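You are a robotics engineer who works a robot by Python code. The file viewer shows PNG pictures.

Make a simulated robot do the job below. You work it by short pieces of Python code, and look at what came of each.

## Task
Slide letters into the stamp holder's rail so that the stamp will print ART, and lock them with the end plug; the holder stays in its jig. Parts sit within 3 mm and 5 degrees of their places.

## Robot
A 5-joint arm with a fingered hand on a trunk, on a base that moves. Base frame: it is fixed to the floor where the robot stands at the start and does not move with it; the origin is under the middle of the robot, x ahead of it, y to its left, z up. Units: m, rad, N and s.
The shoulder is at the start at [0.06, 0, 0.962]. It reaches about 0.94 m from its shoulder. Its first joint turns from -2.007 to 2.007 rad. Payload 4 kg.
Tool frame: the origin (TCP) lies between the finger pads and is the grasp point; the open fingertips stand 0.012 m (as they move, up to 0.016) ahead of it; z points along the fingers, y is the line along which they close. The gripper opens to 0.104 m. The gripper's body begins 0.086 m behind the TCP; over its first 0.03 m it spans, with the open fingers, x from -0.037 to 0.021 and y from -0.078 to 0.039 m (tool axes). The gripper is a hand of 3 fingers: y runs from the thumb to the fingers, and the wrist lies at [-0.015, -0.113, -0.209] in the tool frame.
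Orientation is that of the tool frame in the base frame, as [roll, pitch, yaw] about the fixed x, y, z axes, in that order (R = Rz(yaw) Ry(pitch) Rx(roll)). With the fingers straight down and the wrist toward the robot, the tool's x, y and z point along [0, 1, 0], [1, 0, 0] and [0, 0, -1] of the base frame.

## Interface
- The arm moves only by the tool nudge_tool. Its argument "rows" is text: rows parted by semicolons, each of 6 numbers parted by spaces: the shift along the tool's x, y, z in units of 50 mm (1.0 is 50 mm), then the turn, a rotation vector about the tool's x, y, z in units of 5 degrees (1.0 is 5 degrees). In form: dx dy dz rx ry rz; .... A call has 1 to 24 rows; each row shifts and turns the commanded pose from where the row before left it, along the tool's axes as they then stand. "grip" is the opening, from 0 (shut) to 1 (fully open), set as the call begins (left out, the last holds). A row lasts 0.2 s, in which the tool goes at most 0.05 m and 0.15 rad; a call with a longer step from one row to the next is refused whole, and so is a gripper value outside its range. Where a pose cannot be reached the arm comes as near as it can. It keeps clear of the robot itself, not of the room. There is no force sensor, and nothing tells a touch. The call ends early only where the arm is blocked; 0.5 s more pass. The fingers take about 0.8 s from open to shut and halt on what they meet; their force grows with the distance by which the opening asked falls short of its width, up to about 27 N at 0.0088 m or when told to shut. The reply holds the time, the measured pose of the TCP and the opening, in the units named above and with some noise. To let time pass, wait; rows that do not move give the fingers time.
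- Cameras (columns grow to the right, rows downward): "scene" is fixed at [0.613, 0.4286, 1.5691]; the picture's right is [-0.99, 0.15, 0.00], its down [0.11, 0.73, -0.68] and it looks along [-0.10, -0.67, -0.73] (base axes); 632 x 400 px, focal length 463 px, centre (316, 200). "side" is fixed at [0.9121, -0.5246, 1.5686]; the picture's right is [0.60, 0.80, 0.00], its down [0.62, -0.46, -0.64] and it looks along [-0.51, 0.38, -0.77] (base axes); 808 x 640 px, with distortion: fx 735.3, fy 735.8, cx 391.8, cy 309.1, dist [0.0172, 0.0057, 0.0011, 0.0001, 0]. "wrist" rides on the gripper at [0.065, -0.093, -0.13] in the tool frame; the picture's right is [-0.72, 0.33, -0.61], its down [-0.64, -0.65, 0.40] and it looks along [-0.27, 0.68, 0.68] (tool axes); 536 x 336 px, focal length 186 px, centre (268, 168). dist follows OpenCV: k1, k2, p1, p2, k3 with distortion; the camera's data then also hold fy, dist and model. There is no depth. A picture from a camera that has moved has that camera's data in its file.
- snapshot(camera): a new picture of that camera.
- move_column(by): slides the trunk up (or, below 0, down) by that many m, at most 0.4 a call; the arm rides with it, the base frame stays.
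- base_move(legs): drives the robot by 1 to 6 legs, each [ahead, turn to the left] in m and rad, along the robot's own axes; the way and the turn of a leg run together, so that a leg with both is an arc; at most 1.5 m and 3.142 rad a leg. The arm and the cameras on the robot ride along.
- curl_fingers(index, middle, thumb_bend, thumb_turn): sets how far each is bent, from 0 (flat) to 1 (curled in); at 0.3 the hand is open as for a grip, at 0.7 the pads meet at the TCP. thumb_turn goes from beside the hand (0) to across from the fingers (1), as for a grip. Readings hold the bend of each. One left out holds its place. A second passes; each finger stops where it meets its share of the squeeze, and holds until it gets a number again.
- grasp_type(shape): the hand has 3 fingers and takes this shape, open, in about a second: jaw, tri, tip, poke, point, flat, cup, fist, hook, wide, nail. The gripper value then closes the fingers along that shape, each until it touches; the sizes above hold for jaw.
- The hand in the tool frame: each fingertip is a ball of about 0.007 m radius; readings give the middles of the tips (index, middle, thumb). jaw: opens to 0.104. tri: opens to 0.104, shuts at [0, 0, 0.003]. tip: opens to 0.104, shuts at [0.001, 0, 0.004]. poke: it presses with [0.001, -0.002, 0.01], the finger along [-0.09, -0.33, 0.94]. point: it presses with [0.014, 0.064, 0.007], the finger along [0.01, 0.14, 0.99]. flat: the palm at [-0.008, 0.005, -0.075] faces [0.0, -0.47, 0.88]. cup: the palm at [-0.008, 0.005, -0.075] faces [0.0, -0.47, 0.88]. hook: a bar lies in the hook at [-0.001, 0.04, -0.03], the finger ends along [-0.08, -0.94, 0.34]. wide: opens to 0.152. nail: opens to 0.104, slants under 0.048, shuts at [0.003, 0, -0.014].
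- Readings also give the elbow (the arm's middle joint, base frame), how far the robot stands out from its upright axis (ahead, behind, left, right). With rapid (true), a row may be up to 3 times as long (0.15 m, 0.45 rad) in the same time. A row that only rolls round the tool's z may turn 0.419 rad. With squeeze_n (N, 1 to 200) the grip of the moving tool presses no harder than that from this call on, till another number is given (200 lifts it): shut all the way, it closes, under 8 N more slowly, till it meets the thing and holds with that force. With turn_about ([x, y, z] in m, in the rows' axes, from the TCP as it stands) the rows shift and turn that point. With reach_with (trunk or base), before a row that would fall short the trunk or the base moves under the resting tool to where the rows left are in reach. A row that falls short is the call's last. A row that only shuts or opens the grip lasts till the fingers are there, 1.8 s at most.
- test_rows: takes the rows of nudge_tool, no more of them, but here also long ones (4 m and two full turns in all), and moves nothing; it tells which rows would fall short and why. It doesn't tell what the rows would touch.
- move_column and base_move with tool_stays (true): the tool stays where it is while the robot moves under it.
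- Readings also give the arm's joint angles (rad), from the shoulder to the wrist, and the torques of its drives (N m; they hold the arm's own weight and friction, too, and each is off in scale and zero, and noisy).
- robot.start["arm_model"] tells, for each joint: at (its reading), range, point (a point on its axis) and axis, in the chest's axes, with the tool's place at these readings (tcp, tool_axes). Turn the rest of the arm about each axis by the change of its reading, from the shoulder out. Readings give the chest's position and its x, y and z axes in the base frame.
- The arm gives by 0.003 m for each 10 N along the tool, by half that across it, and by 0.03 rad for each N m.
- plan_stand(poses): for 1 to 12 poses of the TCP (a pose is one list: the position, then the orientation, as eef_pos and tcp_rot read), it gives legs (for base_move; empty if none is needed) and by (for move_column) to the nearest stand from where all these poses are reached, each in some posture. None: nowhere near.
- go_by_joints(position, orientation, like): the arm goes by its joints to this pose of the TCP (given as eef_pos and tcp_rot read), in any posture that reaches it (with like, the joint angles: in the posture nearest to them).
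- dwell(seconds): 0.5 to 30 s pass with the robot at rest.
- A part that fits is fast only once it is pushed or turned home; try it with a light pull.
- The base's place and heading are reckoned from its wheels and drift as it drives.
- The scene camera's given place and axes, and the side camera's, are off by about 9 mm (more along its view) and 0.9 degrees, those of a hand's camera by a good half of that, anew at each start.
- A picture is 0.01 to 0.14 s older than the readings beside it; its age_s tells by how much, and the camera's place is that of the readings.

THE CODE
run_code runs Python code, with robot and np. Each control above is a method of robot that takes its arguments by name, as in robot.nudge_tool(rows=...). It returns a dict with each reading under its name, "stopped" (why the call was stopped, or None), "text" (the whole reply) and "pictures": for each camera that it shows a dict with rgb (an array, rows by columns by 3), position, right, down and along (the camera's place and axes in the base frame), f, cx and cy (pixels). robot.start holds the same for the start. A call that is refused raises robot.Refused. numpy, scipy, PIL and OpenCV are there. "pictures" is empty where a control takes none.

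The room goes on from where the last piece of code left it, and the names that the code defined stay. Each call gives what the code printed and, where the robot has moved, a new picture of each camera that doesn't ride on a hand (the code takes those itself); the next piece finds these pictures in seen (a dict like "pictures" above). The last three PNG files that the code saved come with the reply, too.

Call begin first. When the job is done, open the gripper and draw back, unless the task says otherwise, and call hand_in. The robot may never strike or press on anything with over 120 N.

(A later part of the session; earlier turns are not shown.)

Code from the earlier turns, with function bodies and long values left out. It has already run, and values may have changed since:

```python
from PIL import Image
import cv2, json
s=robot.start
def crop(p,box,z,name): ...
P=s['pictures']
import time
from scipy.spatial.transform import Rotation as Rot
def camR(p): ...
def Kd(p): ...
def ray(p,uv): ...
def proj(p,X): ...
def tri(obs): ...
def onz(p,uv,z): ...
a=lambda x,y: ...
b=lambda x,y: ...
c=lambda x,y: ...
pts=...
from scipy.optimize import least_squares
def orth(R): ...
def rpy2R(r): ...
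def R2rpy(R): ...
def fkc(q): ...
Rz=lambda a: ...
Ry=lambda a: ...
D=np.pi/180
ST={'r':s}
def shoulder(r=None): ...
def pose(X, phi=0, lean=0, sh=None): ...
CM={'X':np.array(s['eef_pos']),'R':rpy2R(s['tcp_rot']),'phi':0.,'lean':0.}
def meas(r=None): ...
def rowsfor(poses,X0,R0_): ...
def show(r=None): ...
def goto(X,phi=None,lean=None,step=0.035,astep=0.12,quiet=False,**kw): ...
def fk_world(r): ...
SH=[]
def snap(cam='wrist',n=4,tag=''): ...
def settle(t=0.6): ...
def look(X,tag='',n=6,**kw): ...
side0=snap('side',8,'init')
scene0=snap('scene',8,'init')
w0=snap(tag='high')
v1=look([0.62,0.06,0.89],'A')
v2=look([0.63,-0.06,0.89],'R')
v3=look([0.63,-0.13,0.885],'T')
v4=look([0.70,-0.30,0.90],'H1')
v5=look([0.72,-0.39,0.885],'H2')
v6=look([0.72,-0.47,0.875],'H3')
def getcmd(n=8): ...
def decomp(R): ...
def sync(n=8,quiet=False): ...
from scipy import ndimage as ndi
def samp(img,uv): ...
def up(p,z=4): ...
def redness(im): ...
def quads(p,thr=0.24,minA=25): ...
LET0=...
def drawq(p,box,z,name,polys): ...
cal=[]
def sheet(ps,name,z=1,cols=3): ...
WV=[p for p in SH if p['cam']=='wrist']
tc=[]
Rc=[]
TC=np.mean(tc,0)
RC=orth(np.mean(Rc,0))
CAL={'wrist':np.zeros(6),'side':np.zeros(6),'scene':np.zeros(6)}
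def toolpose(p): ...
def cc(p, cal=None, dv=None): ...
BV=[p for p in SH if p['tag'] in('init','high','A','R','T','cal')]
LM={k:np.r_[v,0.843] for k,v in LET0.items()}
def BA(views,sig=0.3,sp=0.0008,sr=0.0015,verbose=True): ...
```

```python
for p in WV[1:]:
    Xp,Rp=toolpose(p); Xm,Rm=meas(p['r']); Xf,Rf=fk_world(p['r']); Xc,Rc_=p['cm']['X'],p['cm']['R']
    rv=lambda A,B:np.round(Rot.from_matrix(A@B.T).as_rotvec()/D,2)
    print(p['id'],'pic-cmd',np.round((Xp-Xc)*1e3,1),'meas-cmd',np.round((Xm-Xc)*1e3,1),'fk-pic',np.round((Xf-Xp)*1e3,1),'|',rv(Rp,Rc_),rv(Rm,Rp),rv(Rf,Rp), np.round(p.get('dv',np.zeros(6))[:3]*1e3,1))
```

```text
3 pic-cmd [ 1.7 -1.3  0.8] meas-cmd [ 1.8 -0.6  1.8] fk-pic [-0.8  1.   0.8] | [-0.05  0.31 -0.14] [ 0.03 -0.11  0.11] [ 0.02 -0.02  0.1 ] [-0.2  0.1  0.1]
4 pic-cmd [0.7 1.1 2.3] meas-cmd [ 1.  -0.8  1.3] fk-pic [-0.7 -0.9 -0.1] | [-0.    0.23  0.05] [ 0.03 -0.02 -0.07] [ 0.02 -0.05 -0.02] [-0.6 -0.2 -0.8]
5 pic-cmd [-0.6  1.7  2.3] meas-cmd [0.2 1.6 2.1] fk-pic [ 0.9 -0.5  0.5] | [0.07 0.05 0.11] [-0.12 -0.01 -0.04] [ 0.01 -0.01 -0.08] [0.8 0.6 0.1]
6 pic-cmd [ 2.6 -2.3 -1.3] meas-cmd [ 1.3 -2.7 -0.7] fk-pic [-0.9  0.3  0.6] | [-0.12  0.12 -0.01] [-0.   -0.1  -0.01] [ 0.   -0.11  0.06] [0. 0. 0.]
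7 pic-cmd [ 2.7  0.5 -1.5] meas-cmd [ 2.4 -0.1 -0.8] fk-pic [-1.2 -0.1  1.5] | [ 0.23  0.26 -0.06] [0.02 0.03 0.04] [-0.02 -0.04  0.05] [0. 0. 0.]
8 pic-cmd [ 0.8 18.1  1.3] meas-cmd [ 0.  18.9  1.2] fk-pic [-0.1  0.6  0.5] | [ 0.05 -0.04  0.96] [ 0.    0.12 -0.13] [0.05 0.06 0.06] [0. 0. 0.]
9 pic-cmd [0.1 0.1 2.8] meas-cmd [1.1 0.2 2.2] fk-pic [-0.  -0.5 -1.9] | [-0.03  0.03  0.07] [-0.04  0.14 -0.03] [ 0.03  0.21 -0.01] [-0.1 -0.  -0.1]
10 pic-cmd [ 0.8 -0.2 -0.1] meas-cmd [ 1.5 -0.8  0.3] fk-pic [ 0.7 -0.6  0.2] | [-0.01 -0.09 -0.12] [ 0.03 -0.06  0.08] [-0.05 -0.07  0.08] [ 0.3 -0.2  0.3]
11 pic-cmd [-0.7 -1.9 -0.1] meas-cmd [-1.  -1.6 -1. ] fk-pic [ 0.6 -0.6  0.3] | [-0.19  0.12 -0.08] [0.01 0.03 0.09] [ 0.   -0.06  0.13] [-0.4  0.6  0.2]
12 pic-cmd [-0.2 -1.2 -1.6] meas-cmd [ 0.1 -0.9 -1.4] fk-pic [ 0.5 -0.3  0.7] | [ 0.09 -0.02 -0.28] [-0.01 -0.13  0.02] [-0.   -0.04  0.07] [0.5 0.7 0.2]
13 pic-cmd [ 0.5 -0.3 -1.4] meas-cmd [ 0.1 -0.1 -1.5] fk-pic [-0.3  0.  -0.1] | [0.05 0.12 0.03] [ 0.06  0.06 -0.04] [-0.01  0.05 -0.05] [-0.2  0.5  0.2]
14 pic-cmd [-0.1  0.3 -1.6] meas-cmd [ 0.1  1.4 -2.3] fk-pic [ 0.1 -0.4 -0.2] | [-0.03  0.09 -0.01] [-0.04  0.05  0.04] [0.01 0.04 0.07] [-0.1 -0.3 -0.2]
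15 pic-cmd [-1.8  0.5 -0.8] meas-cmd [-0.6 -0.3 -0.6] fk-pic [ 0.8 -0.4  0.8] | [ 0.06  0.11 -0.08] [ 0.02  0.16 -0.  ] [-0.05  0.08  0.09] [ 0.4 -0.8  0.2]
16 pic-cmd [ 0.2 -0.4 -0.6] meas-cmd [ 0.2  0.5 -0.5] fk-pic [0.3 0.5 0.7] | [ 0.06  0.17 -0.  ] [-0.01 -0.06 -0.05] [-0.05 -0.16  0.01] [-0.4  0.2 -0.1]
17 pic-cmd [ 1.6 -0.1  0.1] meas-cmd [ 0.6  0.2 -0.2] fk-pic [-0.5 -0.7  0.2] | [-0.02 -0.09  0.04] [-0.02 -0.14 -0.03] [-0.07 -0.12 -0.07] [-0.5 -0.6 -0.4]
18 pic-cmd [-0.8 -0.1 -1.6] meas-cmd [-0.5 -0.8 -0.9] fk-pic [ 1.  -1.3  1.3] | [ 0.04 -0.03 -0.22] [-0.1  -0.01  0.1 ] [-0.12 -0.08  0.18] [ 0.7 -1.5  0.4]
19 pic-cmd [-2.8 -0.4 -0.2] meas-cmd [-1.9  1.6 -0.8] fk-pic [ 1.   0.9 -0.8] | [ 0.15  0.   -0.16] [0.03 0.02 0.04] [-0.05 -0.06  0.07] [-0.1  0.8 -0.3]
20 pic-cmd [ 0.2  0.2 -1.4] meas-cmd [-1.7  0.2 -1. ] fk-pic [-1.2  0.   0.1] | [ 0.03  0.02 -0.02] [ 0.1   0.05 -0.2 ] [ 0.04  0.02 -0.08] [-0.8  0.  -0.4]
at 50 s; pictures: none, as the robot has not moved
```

```python
def avgpose(ps):
    return np.mean([x for x,_ in ps],0),orth(np.mean([R for _,R in ps],0))
def picpose(p):
    R=camR(p).T@RC; return p['position']-R@TC,R
dd=np.array([np.r_[meas(p['r'])[0]-fk_world(p['r'])[0]] for p in WV[1:]]); print('meas-fk',dd.mean(0),dd.std(0))
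def toolpose(p):
    if 'tp' not in p: p['tp']=avgpose([picpose(p),meas(p['r']),fk_world(p['r'])])
    return p['tp']
def rect(p,c0,size=(0.03,0.03),res=0.0002,yaw=0.,order=3,cal=True):
    # top view: image up = azimuth yaw, image right = yaw-90deg
    q=cc(p) if cal else p
    nx,ny=int(round(size[0]/res)),int(round(size[1]/res))
    u=(np.arange(nx)-(nx-1)/2)*res; v=-(np.arange(ny)-(ny-1)/2)*res
    eu=np.array([np.sin(yaw),-np.cos(yaw),0]); ev=np.array([np.cos(yaw),np.sin(yaw),0])
    G=np.array(c0)+u[None,:,None]*eu+v[:,None,None]*ev
    uv=proj(q,G.reshape(-1,3)).reshape(ny,nx,2).astype(np.float32)
    return cv2.remap(p['img'],uv[...,0],uv[...,1],cv2.INTER_CUBIC if order==3 else cv2.INTER_LINEAR)
u8=lambda im:np.clip(im,0,255).astype(np.uint8)
def match(im,tp):
    r=cv2.matchTemplate(im,tp,cv2.TM_CCOEFF_NORMED); y,x=np.unravel_index(r.argmax(),r.shape)
    sx=sy=0
    if 0<x<r.shape[1]-1: sx=0.5*(r[y,x-1]-r[y,x+1])/(r[y,x-1]-2*r[y,x]+r[y,x+1])
    if 0<y<r.shape[0]-1: sy=0.5*(r[y-1,x]-r[y+1,x])/(r[y-1,x]-2*r[y,x]+r[y+1,x])
    return x+sx-(r.shape[1]-1)/2,y+sy-(r.shape[0]-1)/2,r.max()
YAW={'A':-74*D,'P':16*D,'F':196*D,'K':16*D,'R':85*D,'T':143*D}
TP={}
for it in range(3):
    for k in LET0:
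        vs=[p for p in BV if k in p['L'] and p['cam']=='wrist']
        TP[k]=np.mean([rect(p,np.r_[onz(cc(p),p['L'][k],LM[k][2])],(0.024,0.024),yaw=YAW[k]) for p in vs],0)
    for p in BV:
        for k in LET0:
            uv=proj(cc(p),LM[k])[0]
            if not(12<uv[0]<p['rgb'].shape[1]-12 and 10<uv[1]<p['rgb'].shape[0]-10): p['L'].pop(k,None); continue
            im=rect(p,LM[k],(0.022,0.022),yaw=YAW[k])
            dx,dy,sc=match(im[...,0].copy(),TP[k][22:-22,22:-22,0].copy())
            if sc<0.85: p['L'].pop(k,None); continue
            y=YAW[k]; X=LM[k]+0.0002*(dx*np.array([np.sin(y),-np.cos(y),0])-dy*np.array([np.cos(y),np.sin(y),0]))
            p['L'][k]=proj(cc(p),X)[0]
    BA(BV,sig=0.12,sp=0.0005,sr=0.001,verbose=it==2)
sheet([u8(TP[k]) for k in TP],'a.png',z=3)
```

```text
meas-fk [-0.      0.0002 -0.0003] [0.0006 0.0006 0.0006]
wrist [ -1.42 -10.7   -6.17] [ 0.13 -0.21 -0.59]
side [ 8.7  -2.54  6.97] [0.29 0.59 0.15]
scene [ 2.46 10.35 14.25] [-0.1  -0.77 -0.09]
sd [0.5  0.54 0.63] [0.09 0.07 0.09]
A [0.6325 0.0866 0.8356]
P [0.5828 0.0674 0.8356]
F [0.6507 0.0021 0.8356]
K [ 0.613  -0.0376  0.8356]
R [ 0.6604 -0.0517  0.8356]
T [ 0.6188 -0.0757  0.8356]
0 {'P': 0.06, 'A': 0.07, 'K': 0.07, 'F': 0.05, 'T': 0.03, 'R': 0.06}
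1 {'T': 0.08, 'F': 0.09, 'A': 0.04, 'P': 0.05, 'K': 0.02, 'R': 0.04}
2 {'A': 0.06, 'F': 0.07, 'P': 0.05, 'K': 0.0, 'T': 0.03, 'R': 0.02}
3 {'A': 0.01, 'P': 0.04, 'K': 0.05, 'T': 0.07, 'R': 0.15}
4 {'A': 0.01, 'F': 0.06, 'P': 0.03, 'R': 0.09, 'K': 0.03}
5 {'F': 0.05, 'R': 0.03, 'K': 0.06, 'T': 0.05}
9 {'F': 0.02, 'K': 0.03, 'T': 0.02, 'R': 0.01}
10 {'R': 0.02, 'F': 0.08, 'T': 0.04, 'K': 0.02, 'P': 0.06}
11 {'P': 0.03, 'F': 0.03, 'R': 0.02, 'K': 0.03, 'T': 0.03}
12 {'A': 0.02, 'R': 0.04, 'K': 0.1, 'T': 0.02, 'F': 0.08}
13 {'A': 0.08, 'F': 0.01, 'P': 0.04, 'R': 0.01, 'K': 0.04, 'T': 0.06}
14 {'R': 0.06, 'F': 0.11, 'A': 0.06, 'T': 0.05, 'K': 0.08, 'P': 0.09}
15 {'A': 0.03, 'P': 0.06, 'F': 0.02, 'R': 0.08, 'K': 0.13, 'T': 0.08}
16 {'A': 0.03, 'P': 0.03, 'R': 0.02, 'F': 0.09, 'K': 0.05}
17 {'F': 0.05, 'A': 0.04, 'P': 0.04, 'R': 0.06}
18 {'A': 0.02, 'F': 0.13, 'P': 0.06}
19 {'A': 0.07, 'P': 0.04, 'F': 0.02, 'K': 0.08}
20 {'A': 0.04, 'F': 0.03, 'P': 0.03, 'R': 0.05, 'K': 0.07, 'T': 0.02}
at 50 s; pictures: a.png
```

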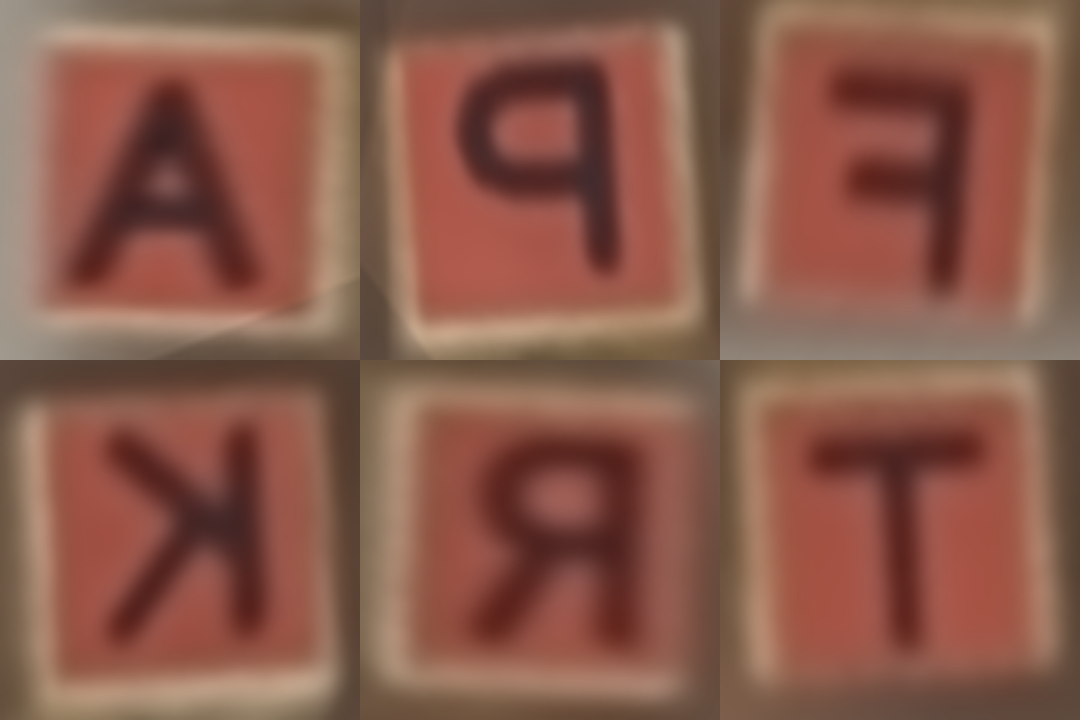

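```python
f4=lambda x,y:(160+x/6-.5,130+y/6-.5); f5=lambda x,y:(110+x/6-.5,110+y/6-.5); f6=lambda x,y:(40+x/5.5-.5,90+y/5.5-.5); fs=lambda x,y:(350+x/6-.5,490+y/6-.5)
H={'hole':[(v4,f4(672,383)),(v5,f5(654,497)),(v6,f6(636,532)),(side0,fs(423,637))],
'j_closed_far':[(v4,f4(302,294)),(v5,f5(28,421)),(side0,fs(857,350))],
'j_closed_near':[(v4,f4(345,580)),(v5,f5(75,838)),(side0,fs(582,155))],
'j_open_far':[(v4,f4(737,289)),(v5,f5(778,359)),(v6,f6(834,374))],
'j_open_near':[(v5,f5(852,606)),(v6,f6(918,647)),(side0,fs(120,768))],
'r_closed_far':[(v4,f4(407,324)),(v5,f5(172,455)),(side0,fs(756,328))],
'r_closed_near':[(v4,f4(436,474)),(v5,f5(204,671)),(side0,fs(610,220))],
'r_open_far':[(v5,f5(782,393)),(v6,f6(812,407)),(side0,fs(392,839))],
'r_open_near':[(v5,f5(816,540)),(v6,f6(853,572)),(side0,fs(238,718))]}
for k,o in H.items(): print(k,*tri([(cc(p),u) for p,u in o]),'wrist only',*tri([(cc(p),u) for p,u in o if p['cam']=='wrist']))
q=cc(v3); X,R=toolpose(v3); tips=X+np.array(v3['r']['fingertips'])@R.T
def circ(q,C,r,n=24):
    v=C-q['position']; v/=np.linalg.norm(v); a_=np.cross(v,[0,0,1.]);a_/=np.linalg.norm(a_);b_=np.cross(v,a_); t=np.linspace(0,2*np.pi,n,endpoint=False)
    return proj(q,C+r*(np.cos(t)[:,None]*a_+np.sin(t)[:,None]*b_))
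drawq(v3,(210,120,320,280),6,'a.png',[circ(q,t,0.007) for t in tips])
q=cc(side0);X,R=toolpose(w0);tips=X+np.array(w0['r']['fingertips'])@R.T
drawq(side0,(540,160,670,300),7,'b.png',[circ(q,t,0.007) for t in tips]);
```

```text
hole [ 0.739  -0.3663  0.8354] [0.0004, 0.0002, 0.0005, 0.0003] wrist only [ 0.7388 -0.3662  0.8356] [0.0004, 0.0002, 0.0004]
j_closed_far [ 0.7427 -0.2743  0.826 ] [0.0002, 0.0002, 0.0003] wrist only [ 0.7425 -0.2744  0.8262] [0.0, 0.0]
j_closed_near [ 0.6863 -0.2903  0.8246] [0.0006, 0.0002, 0.0008] wrist only [ 0.686  -0.2905  0.8249] [0.0002, 0.0002]
j_open_far [ 0.7782 -0.3997  0.8265] [0.0002, 0.0004, 0.0003] wrist only [ 0.7782 -0.3997  0.8265] [0.0002, 0.0004, 0.0003]
j_open_near [ 0.7237 -0.4163  0.8239] [0.0006, 0.0005, 0.0] wrist only [ 0.7238 -0.4165  0.8236] [0.0005, 0.0005]
r_closed_far [ 0.7337 -0.2911  0.8424] [0.0001, 0.0003, 0.0002] wrist only [ 0.7341 -0.2914  0.8416] [0.0, 0.0]
r_closed_near [ 0.7041 -0.2994  0.8425] [0.0005, 0.0003, 0.0006] wrist only [ 0.7041 -0.2999  0.8418] [0.0003, 0.0003]
r_open_far [ 0.7621 -0.3908  0.8416] [0.0001, 0.0005, 0.0006] wrist only [ 0.7627 -0.3916  0.8403] [0.0001, 0.0001]
r_open_near [ 0.7325 -0.3988  0.8389] [0.0002, 0.0003, 0.0001] wrist only [ 0.7331 -0.3997  0.8372] [0.0002, 0.0002]
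at 50 s; pictures: a.png, b.png
```

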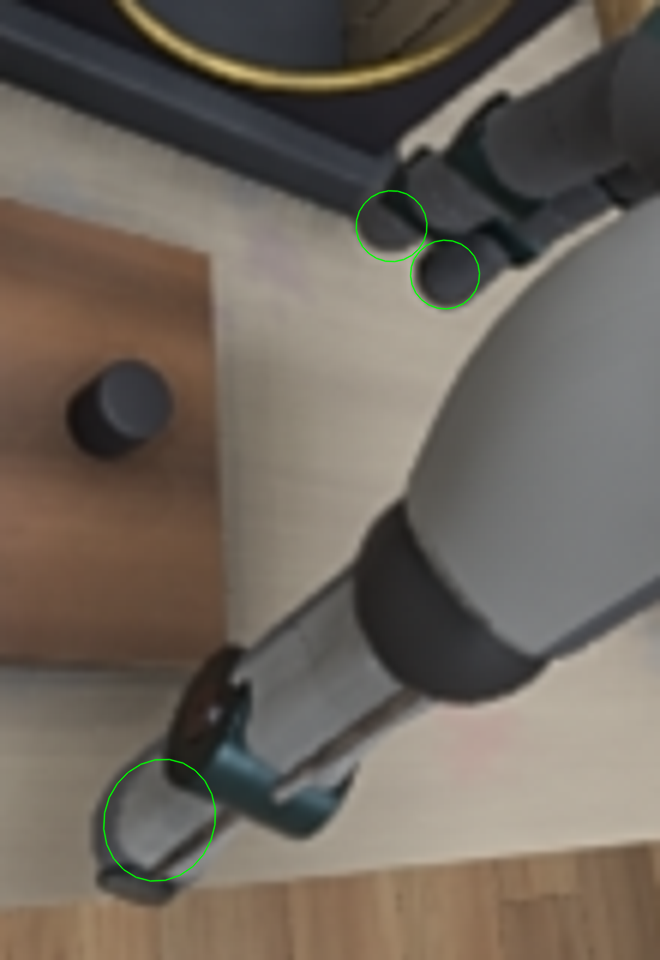

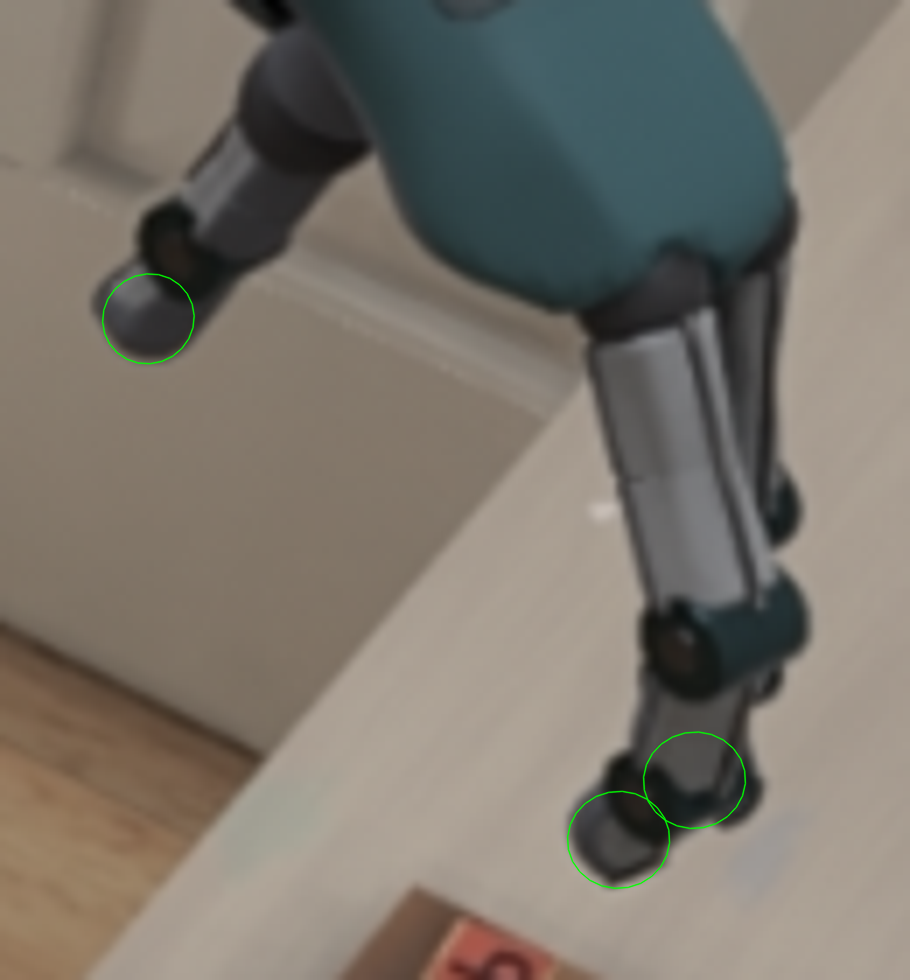

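```python
for p in (v4,v5,v6): p['L']={}
for k,o in H.items():
    if k.startswith('r_'): continue
    LM[k]=tri([(cc(p),u) for p,u in o])[0]
    for p,u in o: p['L'][k]=np.array(u)
BA(BV+[v4,v5,v6],sig=0.15,sp=0.0005,sr=0.001,verbose=False); print(CAL); print({k:v for k,v in LM.items()})
def grid(im,res,step=0.005,col=(0,255,255)):
    im=u8(im).copy(); h,w=im.shape[:2]; n=int(max(h,w)*res/step/2)+1
    for i in range(-n,n+1):
        for j in range(-n,n+1):
            x=int(round((w-1)/2+i*step/res));y=int(round((h-1)/2+j*step/res))
            if 0<=x<w and 0<=y<h: cv2.drawMarker(im,(x,y),(255,0,0) if i==0 and j==0 else col,cv2.MARKER_CROSS,9 if (i%2==0 and j%2==0) else 3,1)
    return im
hole=LM['hole'].copy(); HY=15.9*D
U=np.array([-np.sin(HY),np.cos(HY),0]);N=np.array([np.cos(HY),np.sin(HY),0])
c0=hole+0.02*U; c0[2]=0.8415
sheet([grid(rect(p,c0,(0.13,0.044),0.0001,HY),0.0001) for p in (v5,v6,side0)],'a.png',cols=1)
ims=[]
for k,p in (('T',v3),('R',v3),('A',v2),('T',side0),('R',side0),('A',side0)):
    c1=LM[k].copy(); c1[2]=0.8345; ims.append(grid(rect(p,c1,(0.045,0.045),0.0001,YAW[k]),0.0001))
sheet(ims,'b.png')
```

```text
{'wrist': array([-0.0012, -0.0108, -0.0063,  0.0031, -0.0043, -0.0112]), 'side': array([ 0.01  , -0.0032,  0.0071,  0.0038,  0.0109,  0.0017]), 'scene': array([ 0.0017,  0.0108,  0.0141, -0.0019, -0.0129, -0.0032])}
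{'A': array([0.6326, 0.0866, 0.8356]), 'P': array([0.5828, 0.0675, 0.8355]), 'F': array([0.6508, 0.0021, 0.8356]), 'K': array([ 0.613 , -0.0376,  0.8355]), 'R': array([ 0.6604, -0.0518,  0.8355]), 'T': array([ 0.6187, -0.0757,  0.8355]), 'hole': array([ 0.7391, -0.3664,  0.8348]), 'j_closed_far': array([ 0.7429, -0.2742,  0.8254]), 'j_closed_near': array([ 0.6862, -0.2902,  0.8237]), 'j_open_far': array([ 0.7788, -0.4003,  0.8255]), 'j_open_near': array([ 0.7237, -0.4166,  0.8236])}
at 50 s; pictures: a.png, b.png
```

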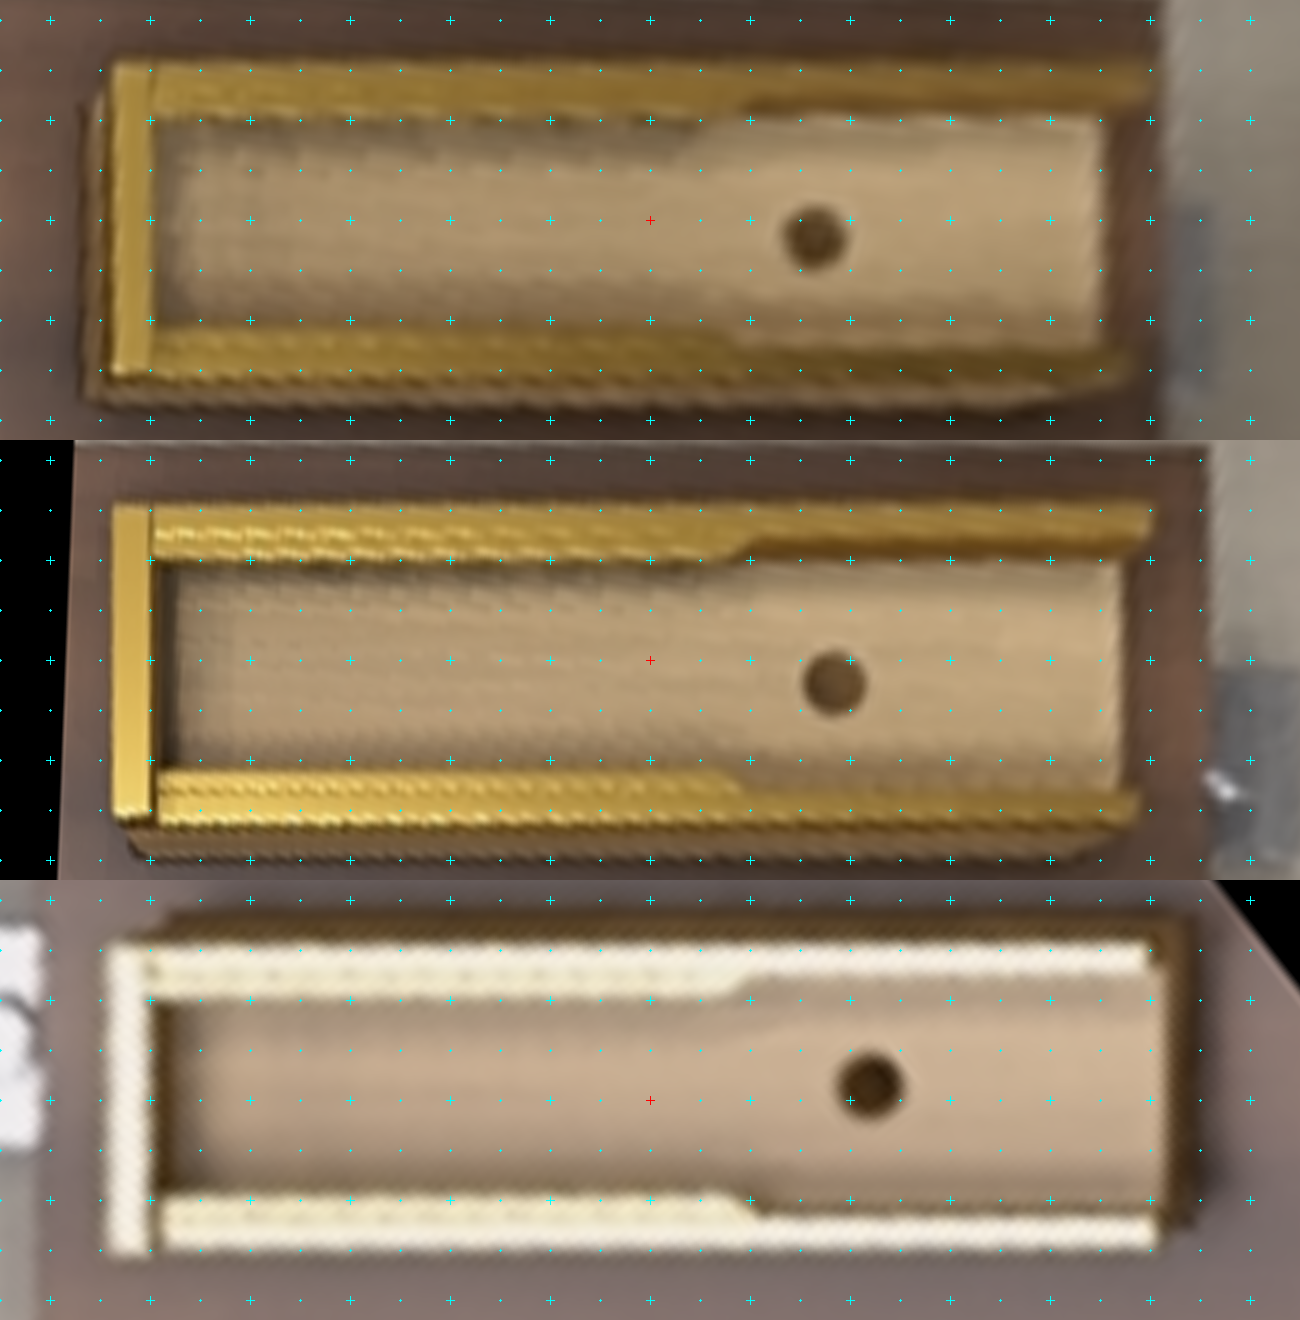

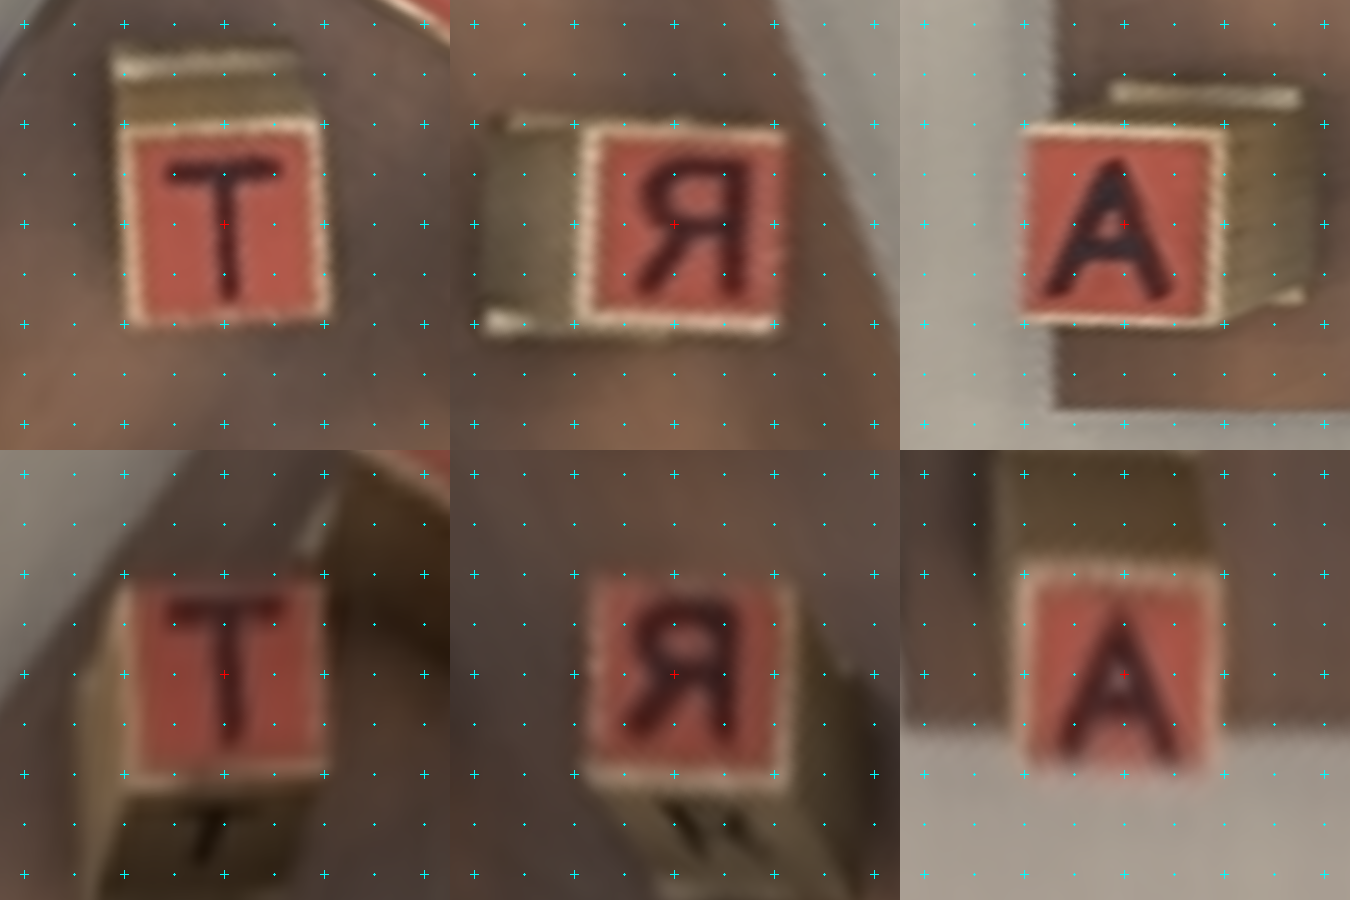

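```python
def grip(g,sq=None,n=1):
    kw={} if sq is None else {'squeeze_n':sq}
    r=robot.nudge_tool(rows='; '.join(['0 0 0 0 0 0']*n),grip=g,**kw); ST['r']=r; return r
ims=[]
for shp in ('jaw','tri','tip'):
    ST['r']=robot.grasp_type(shape=shp)
    for g in (0.45,0.3,0.19,0.13,0.0):
        r=grip(g); print(shp,g,r['gripper_width'],r['bend'],r['fingertips'])
        if g==0.19:
            p=snap(n=3,tag='shape'); ims.append(cv2.resize(p['rgb'][120:260,220:360],None,fx=3.5,fy=3.5,interpolation=cv2.INTER_CUBIC))
            p=snap('side',n=2,tag='shape'); uv=proj(cc(p),CM['X'])[0].astype(int); ims.append(cv2.resize(p['rgb'][uv[1]-100:uv[1]+40,uv[0]-70:uv[0]+70],None,fx=3.5,fy=3.5,interpolation=cv2.INTER_CUBIC))
            p=snap('scene',n=3,tag='shape'); uv=proj(cc(p),CM['X'])[0].astype(int); ims.append(cv2.resize(p['rgb'][uv[1]-50:uv[1]+20,uv[0]-30:uv[0]+40],None,fx=7,fy=7,interpolation=cv2.INTER_CUBIC))
sheet(ims,'a.png'); grip(0.5); sync()
```

```text
jaw 0.45 0.0458 [0.52, 0.52, 0.52, 1.0] [[0.0061, 0.0299, 0.0036], [-0.0108, 0.0298, 0.0039], [0.0005, -0.0296, 0.0026]]
jaw 0.3 0.0333 [0.58, 0.58, 0.57, 1.0] [[0.0065, 0.0229, 0.0036], [-0.0106, 0.023, 0.0045], [0.0004, -0.023, 0.0022]]
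jaw 0.19 0.0193 [0.64, 0.64, 0.63, 1.0] [[0.0057, 0.0149, 0.0032], [-0.0106, 0.0155, 0.0026], [0.0017, -0.0124, 0.0012]]
jaw 0.13 0.0152 [0.64, 0.64, 0.63, 1.0] [[0.0065, 0.0146, 0.0039], [-0.0113, 0.014, 0.0049], [-0.0001, -0.0143, 0.0027]]
jaw 0.0 0.0 [0.71, 0.72, 0.71, 1.0] [[0.0082, 0.0029, 0.0033], [-0.0108, 0.0007, 0.0036], [0.0005, -0.0049, 0.0022]]
tri 0.45 0.047 [0.52, 0.52, 0.51, 1.0] [[0.009, 0.0301, 0.004], [-0.0092, 0.031, 0.0035], [-0.0003, -0.032, 0.0022]]
tri 0.3 0.0306 [0.6, 0.59, 0.58, 1.0] [[0.0082, 0.0215, 0.0043], [-0.0095, 0.0215, 0.003], [0.0001, -0.021, 0.0017]]
tri 0.19 0.0206 [0.62, 0.62, 0.62, 1.0] [[0.0089, 0.0172, 0.0042], [-0.0095, 0.0164, 0.0035], [0.0003, -0.0176, 0.0021]]
tri 0.13 0.0142 [0.65, 0.65, 0.65, 1.0] [[0.009, 0.014, 0.0043], [-0.009, 0.0133, 0.0039], [-0.0002, -0.0128, 0.0025]]
tri 0.0 0.0 [0.71, 0.71, 0.7, 1.0] [[0.0079, 0.003, 0.004], [-0.0079, 0.0022, 0.0031], [0.0006, -0.0032, 0.0026]]
tip 0.45 0.0477 [0.52, 0.93, 0.5, 1.0] [[0.0012, 0.0288, 0.0038], [-0.0096, -0.0048, -0.0471], [0.0006, -0.0303, 0.0032]]
tip 0.3 0.0336 [0.58, 0.93, 0.57, 1.0] [[-0.0001, 0.0236, 0.0043], [-0.008, -0.0037, -0.0468], [-0.0005, -0.0239, 0.0029]]
tip 0.19 0.0202 [0.63, 0.93, 0.62, 1.0] [[0.0, 0.0159, 0.0035], [-0.0089, -0.0048, -0.0473], [0.0002, -0.017, 0.0022]]
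tip 0.13 0.0131 [0.69, 0.94, 0.66, 1.0] [[0.0011, 0.0103, 0.0034], [-0.0086, -0.0033, -0.0479], [0.0004, -0.0094, 0.001]]
tip 0.0 0.0003 [0.7, 0.94, 0.7, 1.0] [[0.0021, 0.0039, 0.0044], [-0.0086, -0.0033, -0.0479], [-0.0003, -0.0049, 0.0036]]
sync: dX mm [ 0.27 -0.34 -0.18] dR [0.01 0.02 0.  ] res 0.001
at 72 s; pictures: scene, side, a.png
```

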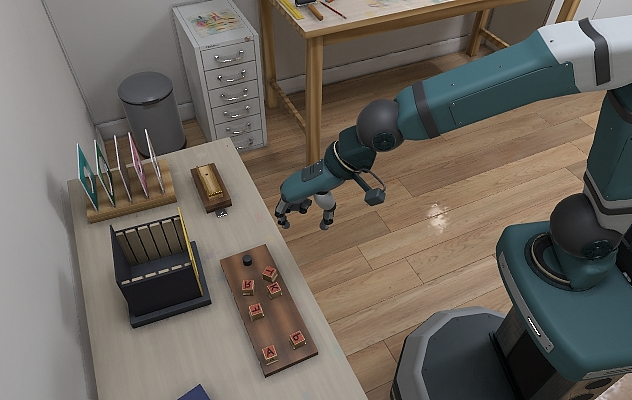

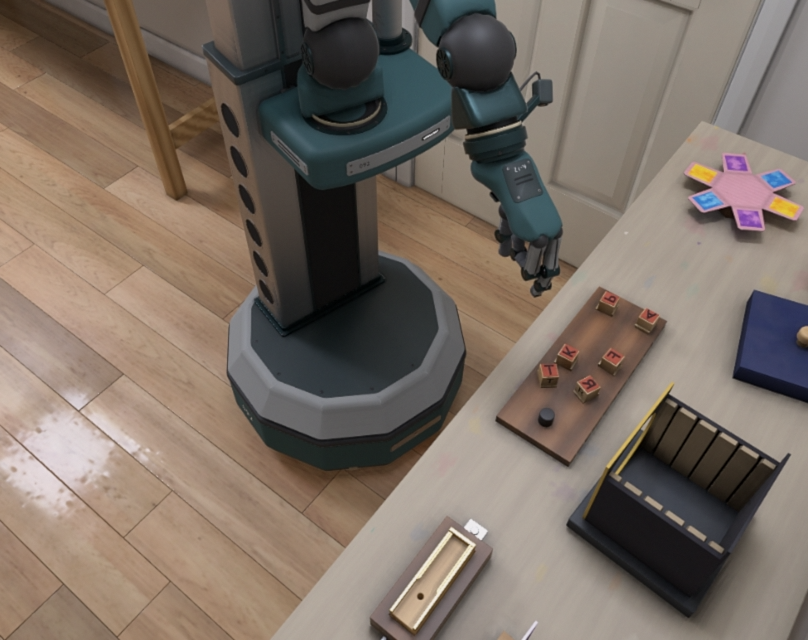

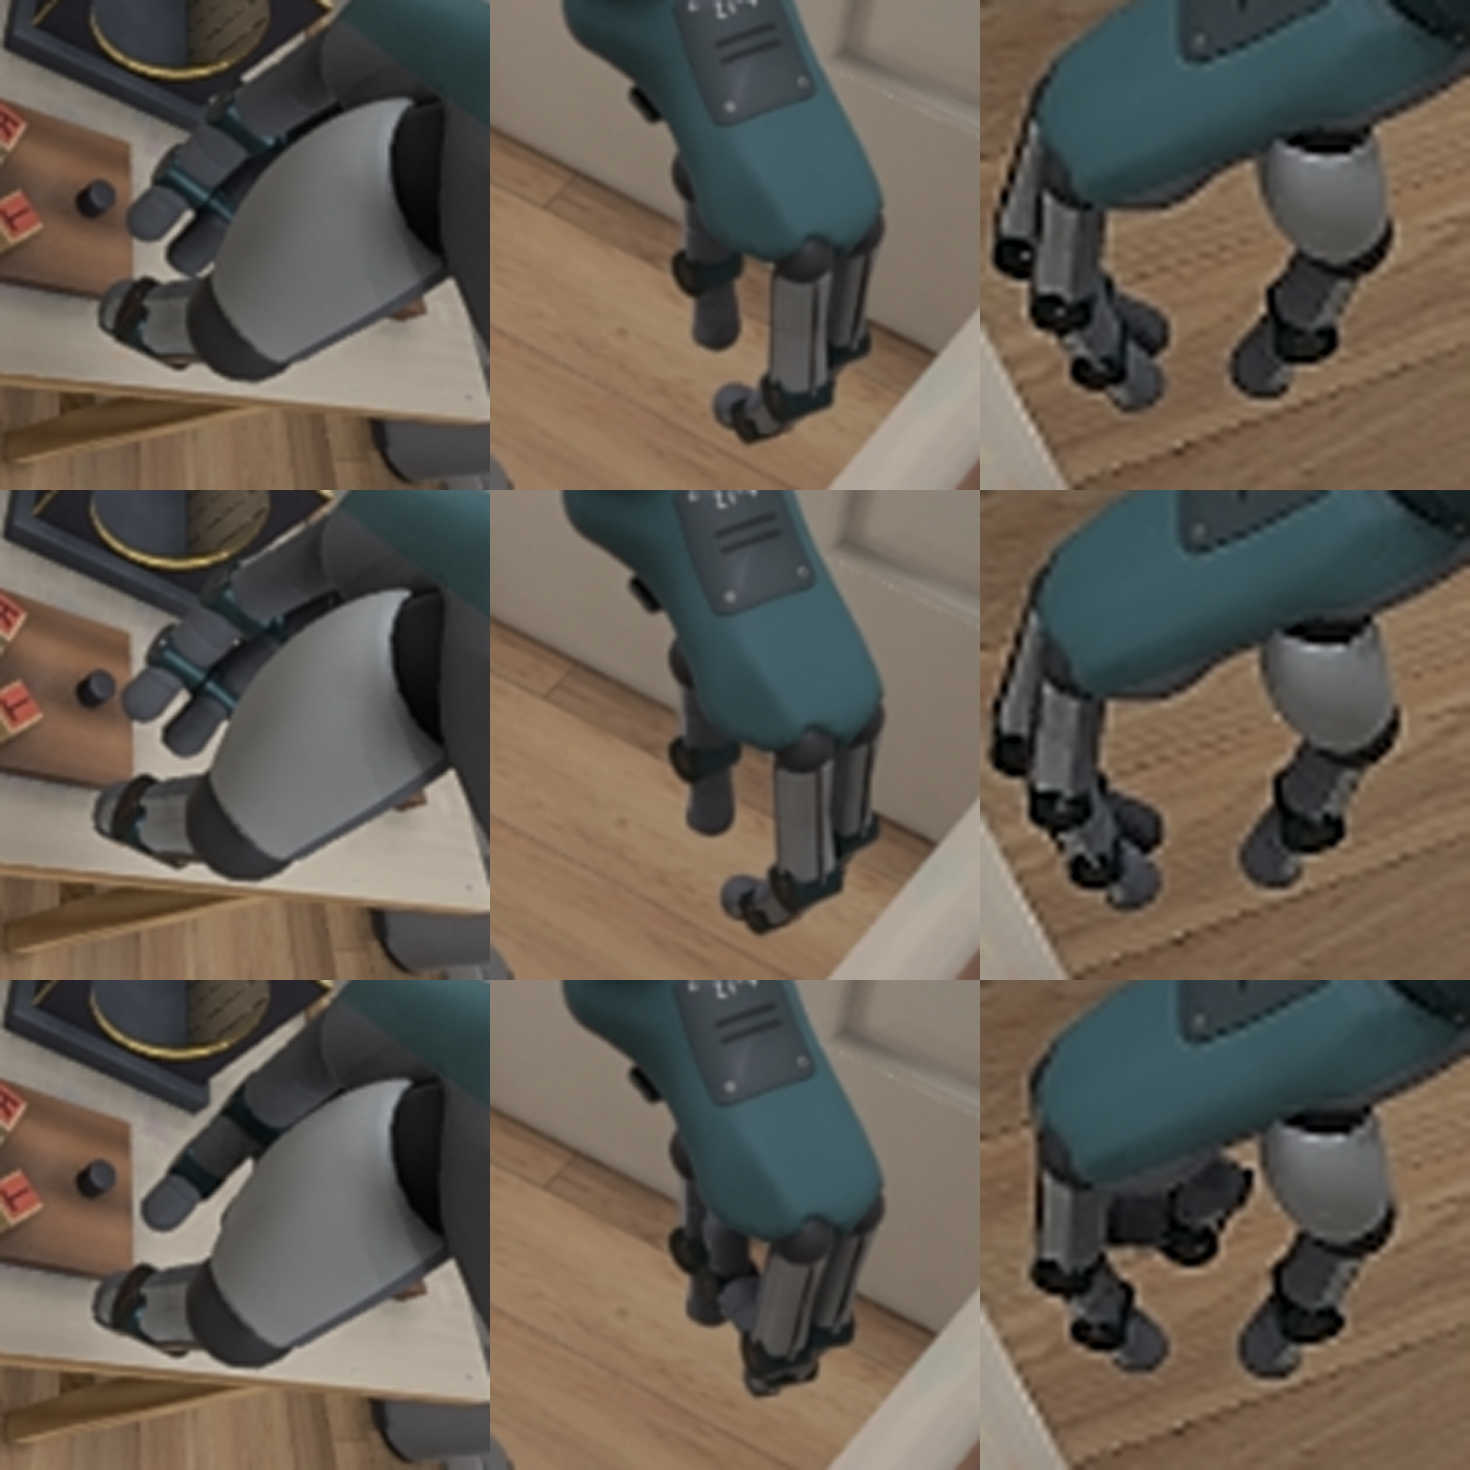

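```python
TN=lambda X:np.array([np.array(X)[:2]@N[:2],np.array(X)[:2]@U[:2]])
qs,qc=cc(side0),cc(scene0)
for nm,uv in {'door1':(415,186),'door2':(575,266),'skirt':(384,172),'leg behind':(176,196)}.items(): X=onz(qs,uv,0); print(nm,X,TN(X))
for nm,uv in {'leg1':(313,168),'leg2':(531,101),'leg3':(272,107),'drawer':(266,146),'drawer2':(240,153),'bin':(185,147),'cab':(560,55),'cab2':(612,44),'wall':(100,140)}.items(): X=onz(qc,uv,0); print(nm,X,TN(X))
for nm,uv in {'t2 corner':(306,32),'t2 edge':(420,10)}.items(): X=onz(qc,uv,0.8); print(nm,X,TN(X))
for nm,uv in {'corner':(229,137),'edge':(367,399)}.items(): X=onz(qc,uv,0.805); print(nm,X,TN(X))
for nm,uv in {'cornerL':(701,122),'edge':(272,639)}.items(): X=onz(qs,uv,0.805); print(nm,X,TN(X))
q=cc(SH[2]); 
w_=cc(SH[2]); p=dict(P['wrist']); p['cam']='wrist'; p['r']=s; X=onz(cc(p),(84,184),0); print('own table leg',X,TN(X))
for k in LM: print(k,TN(LM[k]))
f3=lambda x,y:(100+x/4-.5,60+y/4-.5); fa=lambda x,y:(480+x/5-.5,270+y/5-.5)
print('board corners')
for o in ([(v3,f3(580,408)),(side0,fa(447,962)),(v1,f3(927,720))],[(v1,f3(414,452)),(side0,fa(934,258))],[(v1,f3(244,779)),(side0,fa(597,83))]):
    X,e=tri([(cc(p),u) for p,u in o]); print(X,TN(X),e)
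X,e=tri([(cc(p),u) for p,u in [(v3,f3(528,507)),(side0,fa(334,718)),(v1,f3(912,818))]]); print('plug top',X,TN(X),e)
```

```text
door1 [-0.4966  0.5865  0.    ] [-0.3169  0.7001]
door2 [0.0571 0.748  0.    ] [0.2598 0.7037]
skirt [-0.6117  0.5467  0.    ] [-0.4385  0.6933]
leg behind [-0.9111 -0.0518  0.    ] [-0.8905  0.1998]
leg1 [ 0.3511 -1.2282 -0.    ] [ 0.0012 -1.2774]
leg2 [-1.0003 -1.6018  0.    ] [-1.4008 -1.2665]
leg3 [ 0.5051 -1.7677  0.    ] [ 0.0015 -1.8385]
drawer [ 0.5683 -1.4311  0.    ] [ 0.1546 -1.532 ]
drawer2 [ 0.7052 -1.396  -0.    ] [ 0.2958 -1.5358]
bin [ 0.9858 -1.4862  0.    ] [ 0.5409 -1.6994]
cab [-1.4375 -2.062   0.    ] [-1.9474 -1.5893]
cab2 [-1.8681 -2.1455  0.    ] [-2.3845 -1.5516]
wall [ 1.43   -1.6106  0.    ] [ 0.9341 -1.9408]
t2 corner [ 0.4021 -1.0721  0.8   ] [ 0.093  -1.1413]
t2 edge [-0.045  -1.1785  0.8   ] [-0.3661 -1.1211]
corner [ 0.6847 -0.5306  0.805 ] [ 0.5131 -0.6979]
edge [0.4826 0.1795 0.805 ] [0.5133 0.0404]
cornerL [0.3886 0.5044 0.805 ] [0.5119 0.3787]
edge [ 0.6781 -0.5032  0.805 ] [ 0.5143 -0.6698]
own table leg [ 0.7117 -0.4691  0.    ] [ 0.5559 -0.6461]
A [ 0.6321 -0.09  ]
P [ 0.579  -0.0948]
F [ 0.6265 -0.1763]
K [ 0.5793 -0.2041]
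R [ 0.621  -0.2307]
T [ 0.5743 -0.2424]
hole [ 0.6105 -0.5549]
j_closed_far [ 0.6393 -0.4672]
j_closed_near [ 0.5805 -0.4671]
j_open_far [ 0.6394 -0.5983]
j_open_near [ 0.5819 -0.5989]
board corners
[ 0.7165 -0.1329  0.8129] [ 0.6527 -0.3241] [0.0007, 0.0009, 0.0003]
[0.645  0.1153 0.8133] [ 0.6519 -0.0658] [0.0003, 0.0003]
[0.5489 0.0902 0.8118] [ 0.5526 -0.0637] [0.0, 0.0]
plug top [ 0.6595 -0.1172  0.8275] [ 0.6022 -0.2934] [0.0005, 0.0006, 0.0008]
at 72 s; pictures: none, as the robot has not moved
```

```python
def boxfaces(lo,hi,name,cls=None):
    x0,y0,z0=lo;x1,y1,z1=hi; cls=cls or {}
    F={'-x':[(x0,y1,z0),(x0,y0,z0),(x0,y0,z1),(x0,y1,z1)],'+x':[(x1,y0,z0),(x1,y1,z0),(x1,y1,z1),(x1,y0,z1)],
       '-y':[(x0,y0,z0),(x1,y0,z0),(x1,y0,z1),(x0,y0,z1)],'+y':[(x1,y1,z0),(x0,y1,z0),(x0,y1,z1),(x1,y1,z1)],
       '+z':[(x0,y0,z1),(x1,y0,z1),(x1,y1,z1),(x0,y1,z1)]}
    return [(np.array(v,float),cls.get(k,name+k)) for k,v in F.items()]
def stroke(a_,b_,w,z):
    a_=np.array(a_,float);b_=np.array(b_,float);t=np.arctan2(*(b_-a_)[::-1])
    an=np.linspace(-np.pi/2,np.pi/2,5)
    P2=np.vstack([b_+w/2*np.c_[np.cos(t+an),np.sin(t+an)],a_+w/2*np.c_[np.cos(t+np.pi+an),np.sin(t+np.pi+an)]])
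    return np.c_[P2,np.full(len(P2),z)]
GL={'T':[[(-4.6,5.6),(4.6,5.6)],[(0,5.6),(0,-6)]],
    'A':[[(-5,-6),(0,5.8),(5,-6)],[(-3,-2),(3,-2)]],
    'R':[[(4.6,-6),(4.6,5.6),(-1.5,5.6),(-3.8,4),(-3.8,1.6),(-1.5,0),(4.6,0)],[(0,0),(-4.3,-6)]],
    'P':[[(4.6,-6),(4.6,5.6),(-1.5,5.6),(-3.8,4),(-3.8,0.8),(-1.5,-0.8),(4.6,-0.8)]],
    'F':[[(4,-6),(4,5.6),(-4,5.6)],[(4,0),(-2.5,0)]],
    'K':[[(4.3,-6),(4.3,5.8)],[(4.3,-1.5),(-4,5.8)],[(1.5,1),(-4.5,-6)]]}
SP=dict(b=10.,h=20.,fw=12.,fh=2.5,pw=8.8,ph=1.5,gh=0.8,sw=2.2)
def blockmodel(k,sp=None,gl=None):
    sp=sp or SP; b,h,fw,fh,pw,ph,gh,sw=[sp[i] for i in('b','h','fw','fh','pw','ph','gh','sw')]
    F=boxfaces((-b,-fw,0),(b,fw,fh),'f',{'-x':'b-x','+x':'b+x'})+boxfaces((-b,-b,fh),(b,b,h),'b')+boxfaces((-pw,-pw,h),(pw,pw,h+ph),'p',{i:'ps' for i in('-x','+x','-y','+y')})
    for z in (h+ph+gh/3,h+ph+gh):
        for ln in (gl or GL[k]):
            for i in range(len(ln)-1): F.append((stroke(ln[i],ln[i+1],sw,z),'g'))
    F.append((np.array([(-3.5,-b,5),(3.5,-b,5),(3.5,-b,16),(-3.5,-b,16)],float),'ign'))
    return [(v*1e-3,c_) for v,c_ in F]
BLUR={'wrist':0.6,'side':0.85,'scene':0.5}
def render(q,faces,roi,names,SS=6):
    x0,y0,x1,y1=roi; lab=np.zeros(((y1-y0)*SS,(x1-x0)*SS),np.uint8)
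    uv=proj(q,np.vstack([v for v,_ in faces])); uv=np.round(((uv-[x0,y0]+.5)*SS-.5)*16).astype(np.int32); i=0
    for v,c_ in faces:
        u=uv[i:i+len(v)]; i+=len(v)
        uf=u.astype(float)
        if (uf[:,0]*np.roll(uf[:,1],-1)-uf[:,1]*np.roll(uf[:,0],-1)).sum()>=0: continue
        cv2.fillPoly(lab,[u],names.index(c_),cv2.LINE_8,4)
    W=np.stack([cv2.resize((lab==j).astype(np.float32),(x1-x0,y1-y0),interpolation=cv2.INTER_AREA) for j in range(len(names))],-1)
    return cv2.GaussianBlur(W,(0,0),BLUR[q['cam']],borderType=cv2.BORDER_REPLICATE)
def place(faces,X,R): return [(v@R.T+X,c_) for v,c_ in faces]
class View:
    def __init__(s_,p,faces,occ=True,bgmax=0.75,extra=None):
        s_.p=p;s_.q=cc(p); s_.names=['bg','ign']+sorted({c_ for _,c_ in faces}-{'ign','bg'})
        uv=proj(s_.q,np.vstack([v for v,_ in faces])); H_,W_=p['rgb'].shape[:2]
        s_.roi=(max(0,int(uv[:,0].min())-4),max(0,int(uv[:,1].min())-4),min(W_,int(uv[:,0].max())+6),min(H_,int(uv[:,1].max())+6))
        x0,y0,x1,y1=s_.roi; s_.im=p['img'][y0:y1,x0:x1]
        W=render(s_.q,faces,s_.roi,s_.names); m=(W[...,0]<bgmax)&(W[...,1]<0.05)
        if occ:
            g=cv2.GaussianBlur(s_.im,(0,0),0.5); o=((g[...,0]-g[...,2])<6)&((g[...,0]-g[...,1])<6)
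            m&=~ndi.binary_dilation(o,iterations=2 if occ==2 else 1)
        if extra is not None: m&=~extra[y0:y1,x0:x1]
        s_.m=m; yy,xx=np.nonzero(m); s_.xy=np.c_[(xx-xx.mean())/max(1,xx.std()),(yy-yy.mean())/max(1,yy.std())]; s_.w=np.ones(m.sum())
    def res(s_,faces,ret=False):
        W=render(s_.q,faces,s_.roi,s_.names); A=W[s_.m].astype(float); n=A.shape[1]
        A=np.c_[A,A*s_.xy[:,:1],A*s_.xy[:,1:]]; y=s_.im[s_.m].astype(float); y0=y.mean(0)
        Aw=A*s_.w[:,None]; co=np.linalg.solve(Aw.T@A+np.diag(np.r_[[1e-3]*n,[.5]*(2*n)]),Aw.T@(y-y0)); e=A@co+y0-y
        if ret:
            o=np.zeros_like(s_.im); o[s_.m]=A@co+y0; return e,o
        return (e*np.sqrt(s_.w)[:,None]).ravel()
def fit(pics,fn,x0,steps,prior=None,iters=6,**kw):
    x=np.array(x0,float); steps=np.array(steps,float); xi=x.copy()
    for it in range(iters):
        F=fn(x); vs=[View(p,F,**kw) for p in pics]
        for v in vs:
            e=np.linalg.norm(v.res(F,True)[0],axis=1); sc=max(6,2*np.median(e)); v.w=1/(1+(e/sc)**2)
        rf=lambda F:np.concatenate([v.res(F) for v in vs])
        r0=rf(F); J=np.stack([(rf(fn(x+np.eye(len(x))[i]*steps))-rf(fn(x-np.eye(len(x))[i]*steps)))/2 for i in range(len(x))],1)
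        s2=r0.var()*6; A=J.T@J/s2; g=J.T@r0/s2
        if prior is not None: w=(steps/np.array(prior))**2; A=A+np.diag(w); g=g+w*(x-xi)/steps
        d=-np.linalg.solve(A+1e-3*np.eye(len(x)),g); d*=min(1,6/np.abs(d).max())*1.25; x=x+d*steps
        if np.abs(d).max()<0.15: break
    return x,np.sqrt(np.diag(np.linalg.inv(A+1e-3*np.eye(len(x)))))*steps,vs,float(np.sqrt(r0.var()))
def fitshow(vs,F,name,size=300):
    ims=[]
    for v in vs:
        e,o=v.res(F,True); z=size/max(v.im.shape[:2]); ims.append(np.vstack([cv2.resize(u8(i),None,fx=z,fy=z,interpolation=cv2.INTER_CUBIC) for i in (v.im,o)]))
    sheet(ims,name,cols=min(4,len(ims)))
ZB=0.8127
RB=lambda yaw:Rz(yaw-np.pi/2)
kk=list(SP)
t0=time.time(); res={}
for k,y in (('T',146.5),('R',82.5),('A',-75)):
    pics=[p for p in BV if k in p['L'] and p['cam']!='scene']; pics=[p for p in pics if p['id'] in (0,4,5,9,10,11,12,13,15,16,17,18)][:8]
    fn=lambda x:place(blockmodel(k,dict(zip(kk,x[4:]))),x[:3],RB(x[3]))
    x,sd,vs,e=fit(pics,fn,np.r_[LM[k][:2],ZB,y*D,[SP[i] for i in kk]],np.r_[[2e-4]*3,1*D,[0.2]*8],prior=np.r_[1,1,3e-4,1,[2]*8])
    print(k,x[:3],x[3]/D,dict(zip(kk,np.round(x[4:],2).tolist())),e,time.time()-t0); res[k]=x
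    fitshow(vs,fn(x),{'T':'a.png','R':'b.png','A':'c.png'}[k],220)
```

```text
T [ 0.6188 -0.0757  0.8128] 146.44185864101235 {'b': 9.79, 'h': 20.5, 'fw': 10.94, 'fh': 3.6, 'pw': 8.9, 'ph': 1.29, 'gh': 0.83, 'sw': 1.66} 4.256679950630138 1.3822081089019775
R [ 0.6615 -0.052   0.8132] 82.52523295997847 {'b': 9.79, 'h': 20.52, 'fw': 12.09, 'fh': 3.31, 'pw': 9.08, 'ph': 1.03, 'gh': 0.93, 'sw': 1.68} 4.363535446578207 3.222871780395508
A [0.6334 0.0872 0.8128] -75.65591610267235 {'b': 9.86, 'h': 20.63, 'fw': 11.96, 'fh': 2.45, 'pw': 9.05, 'ph': 0.81, 'gh': 1.9, 'sw': 1.63} 4.47273957181493 5.080270767211914
at 72 s; pictures: a.png, b.png, c.png
```

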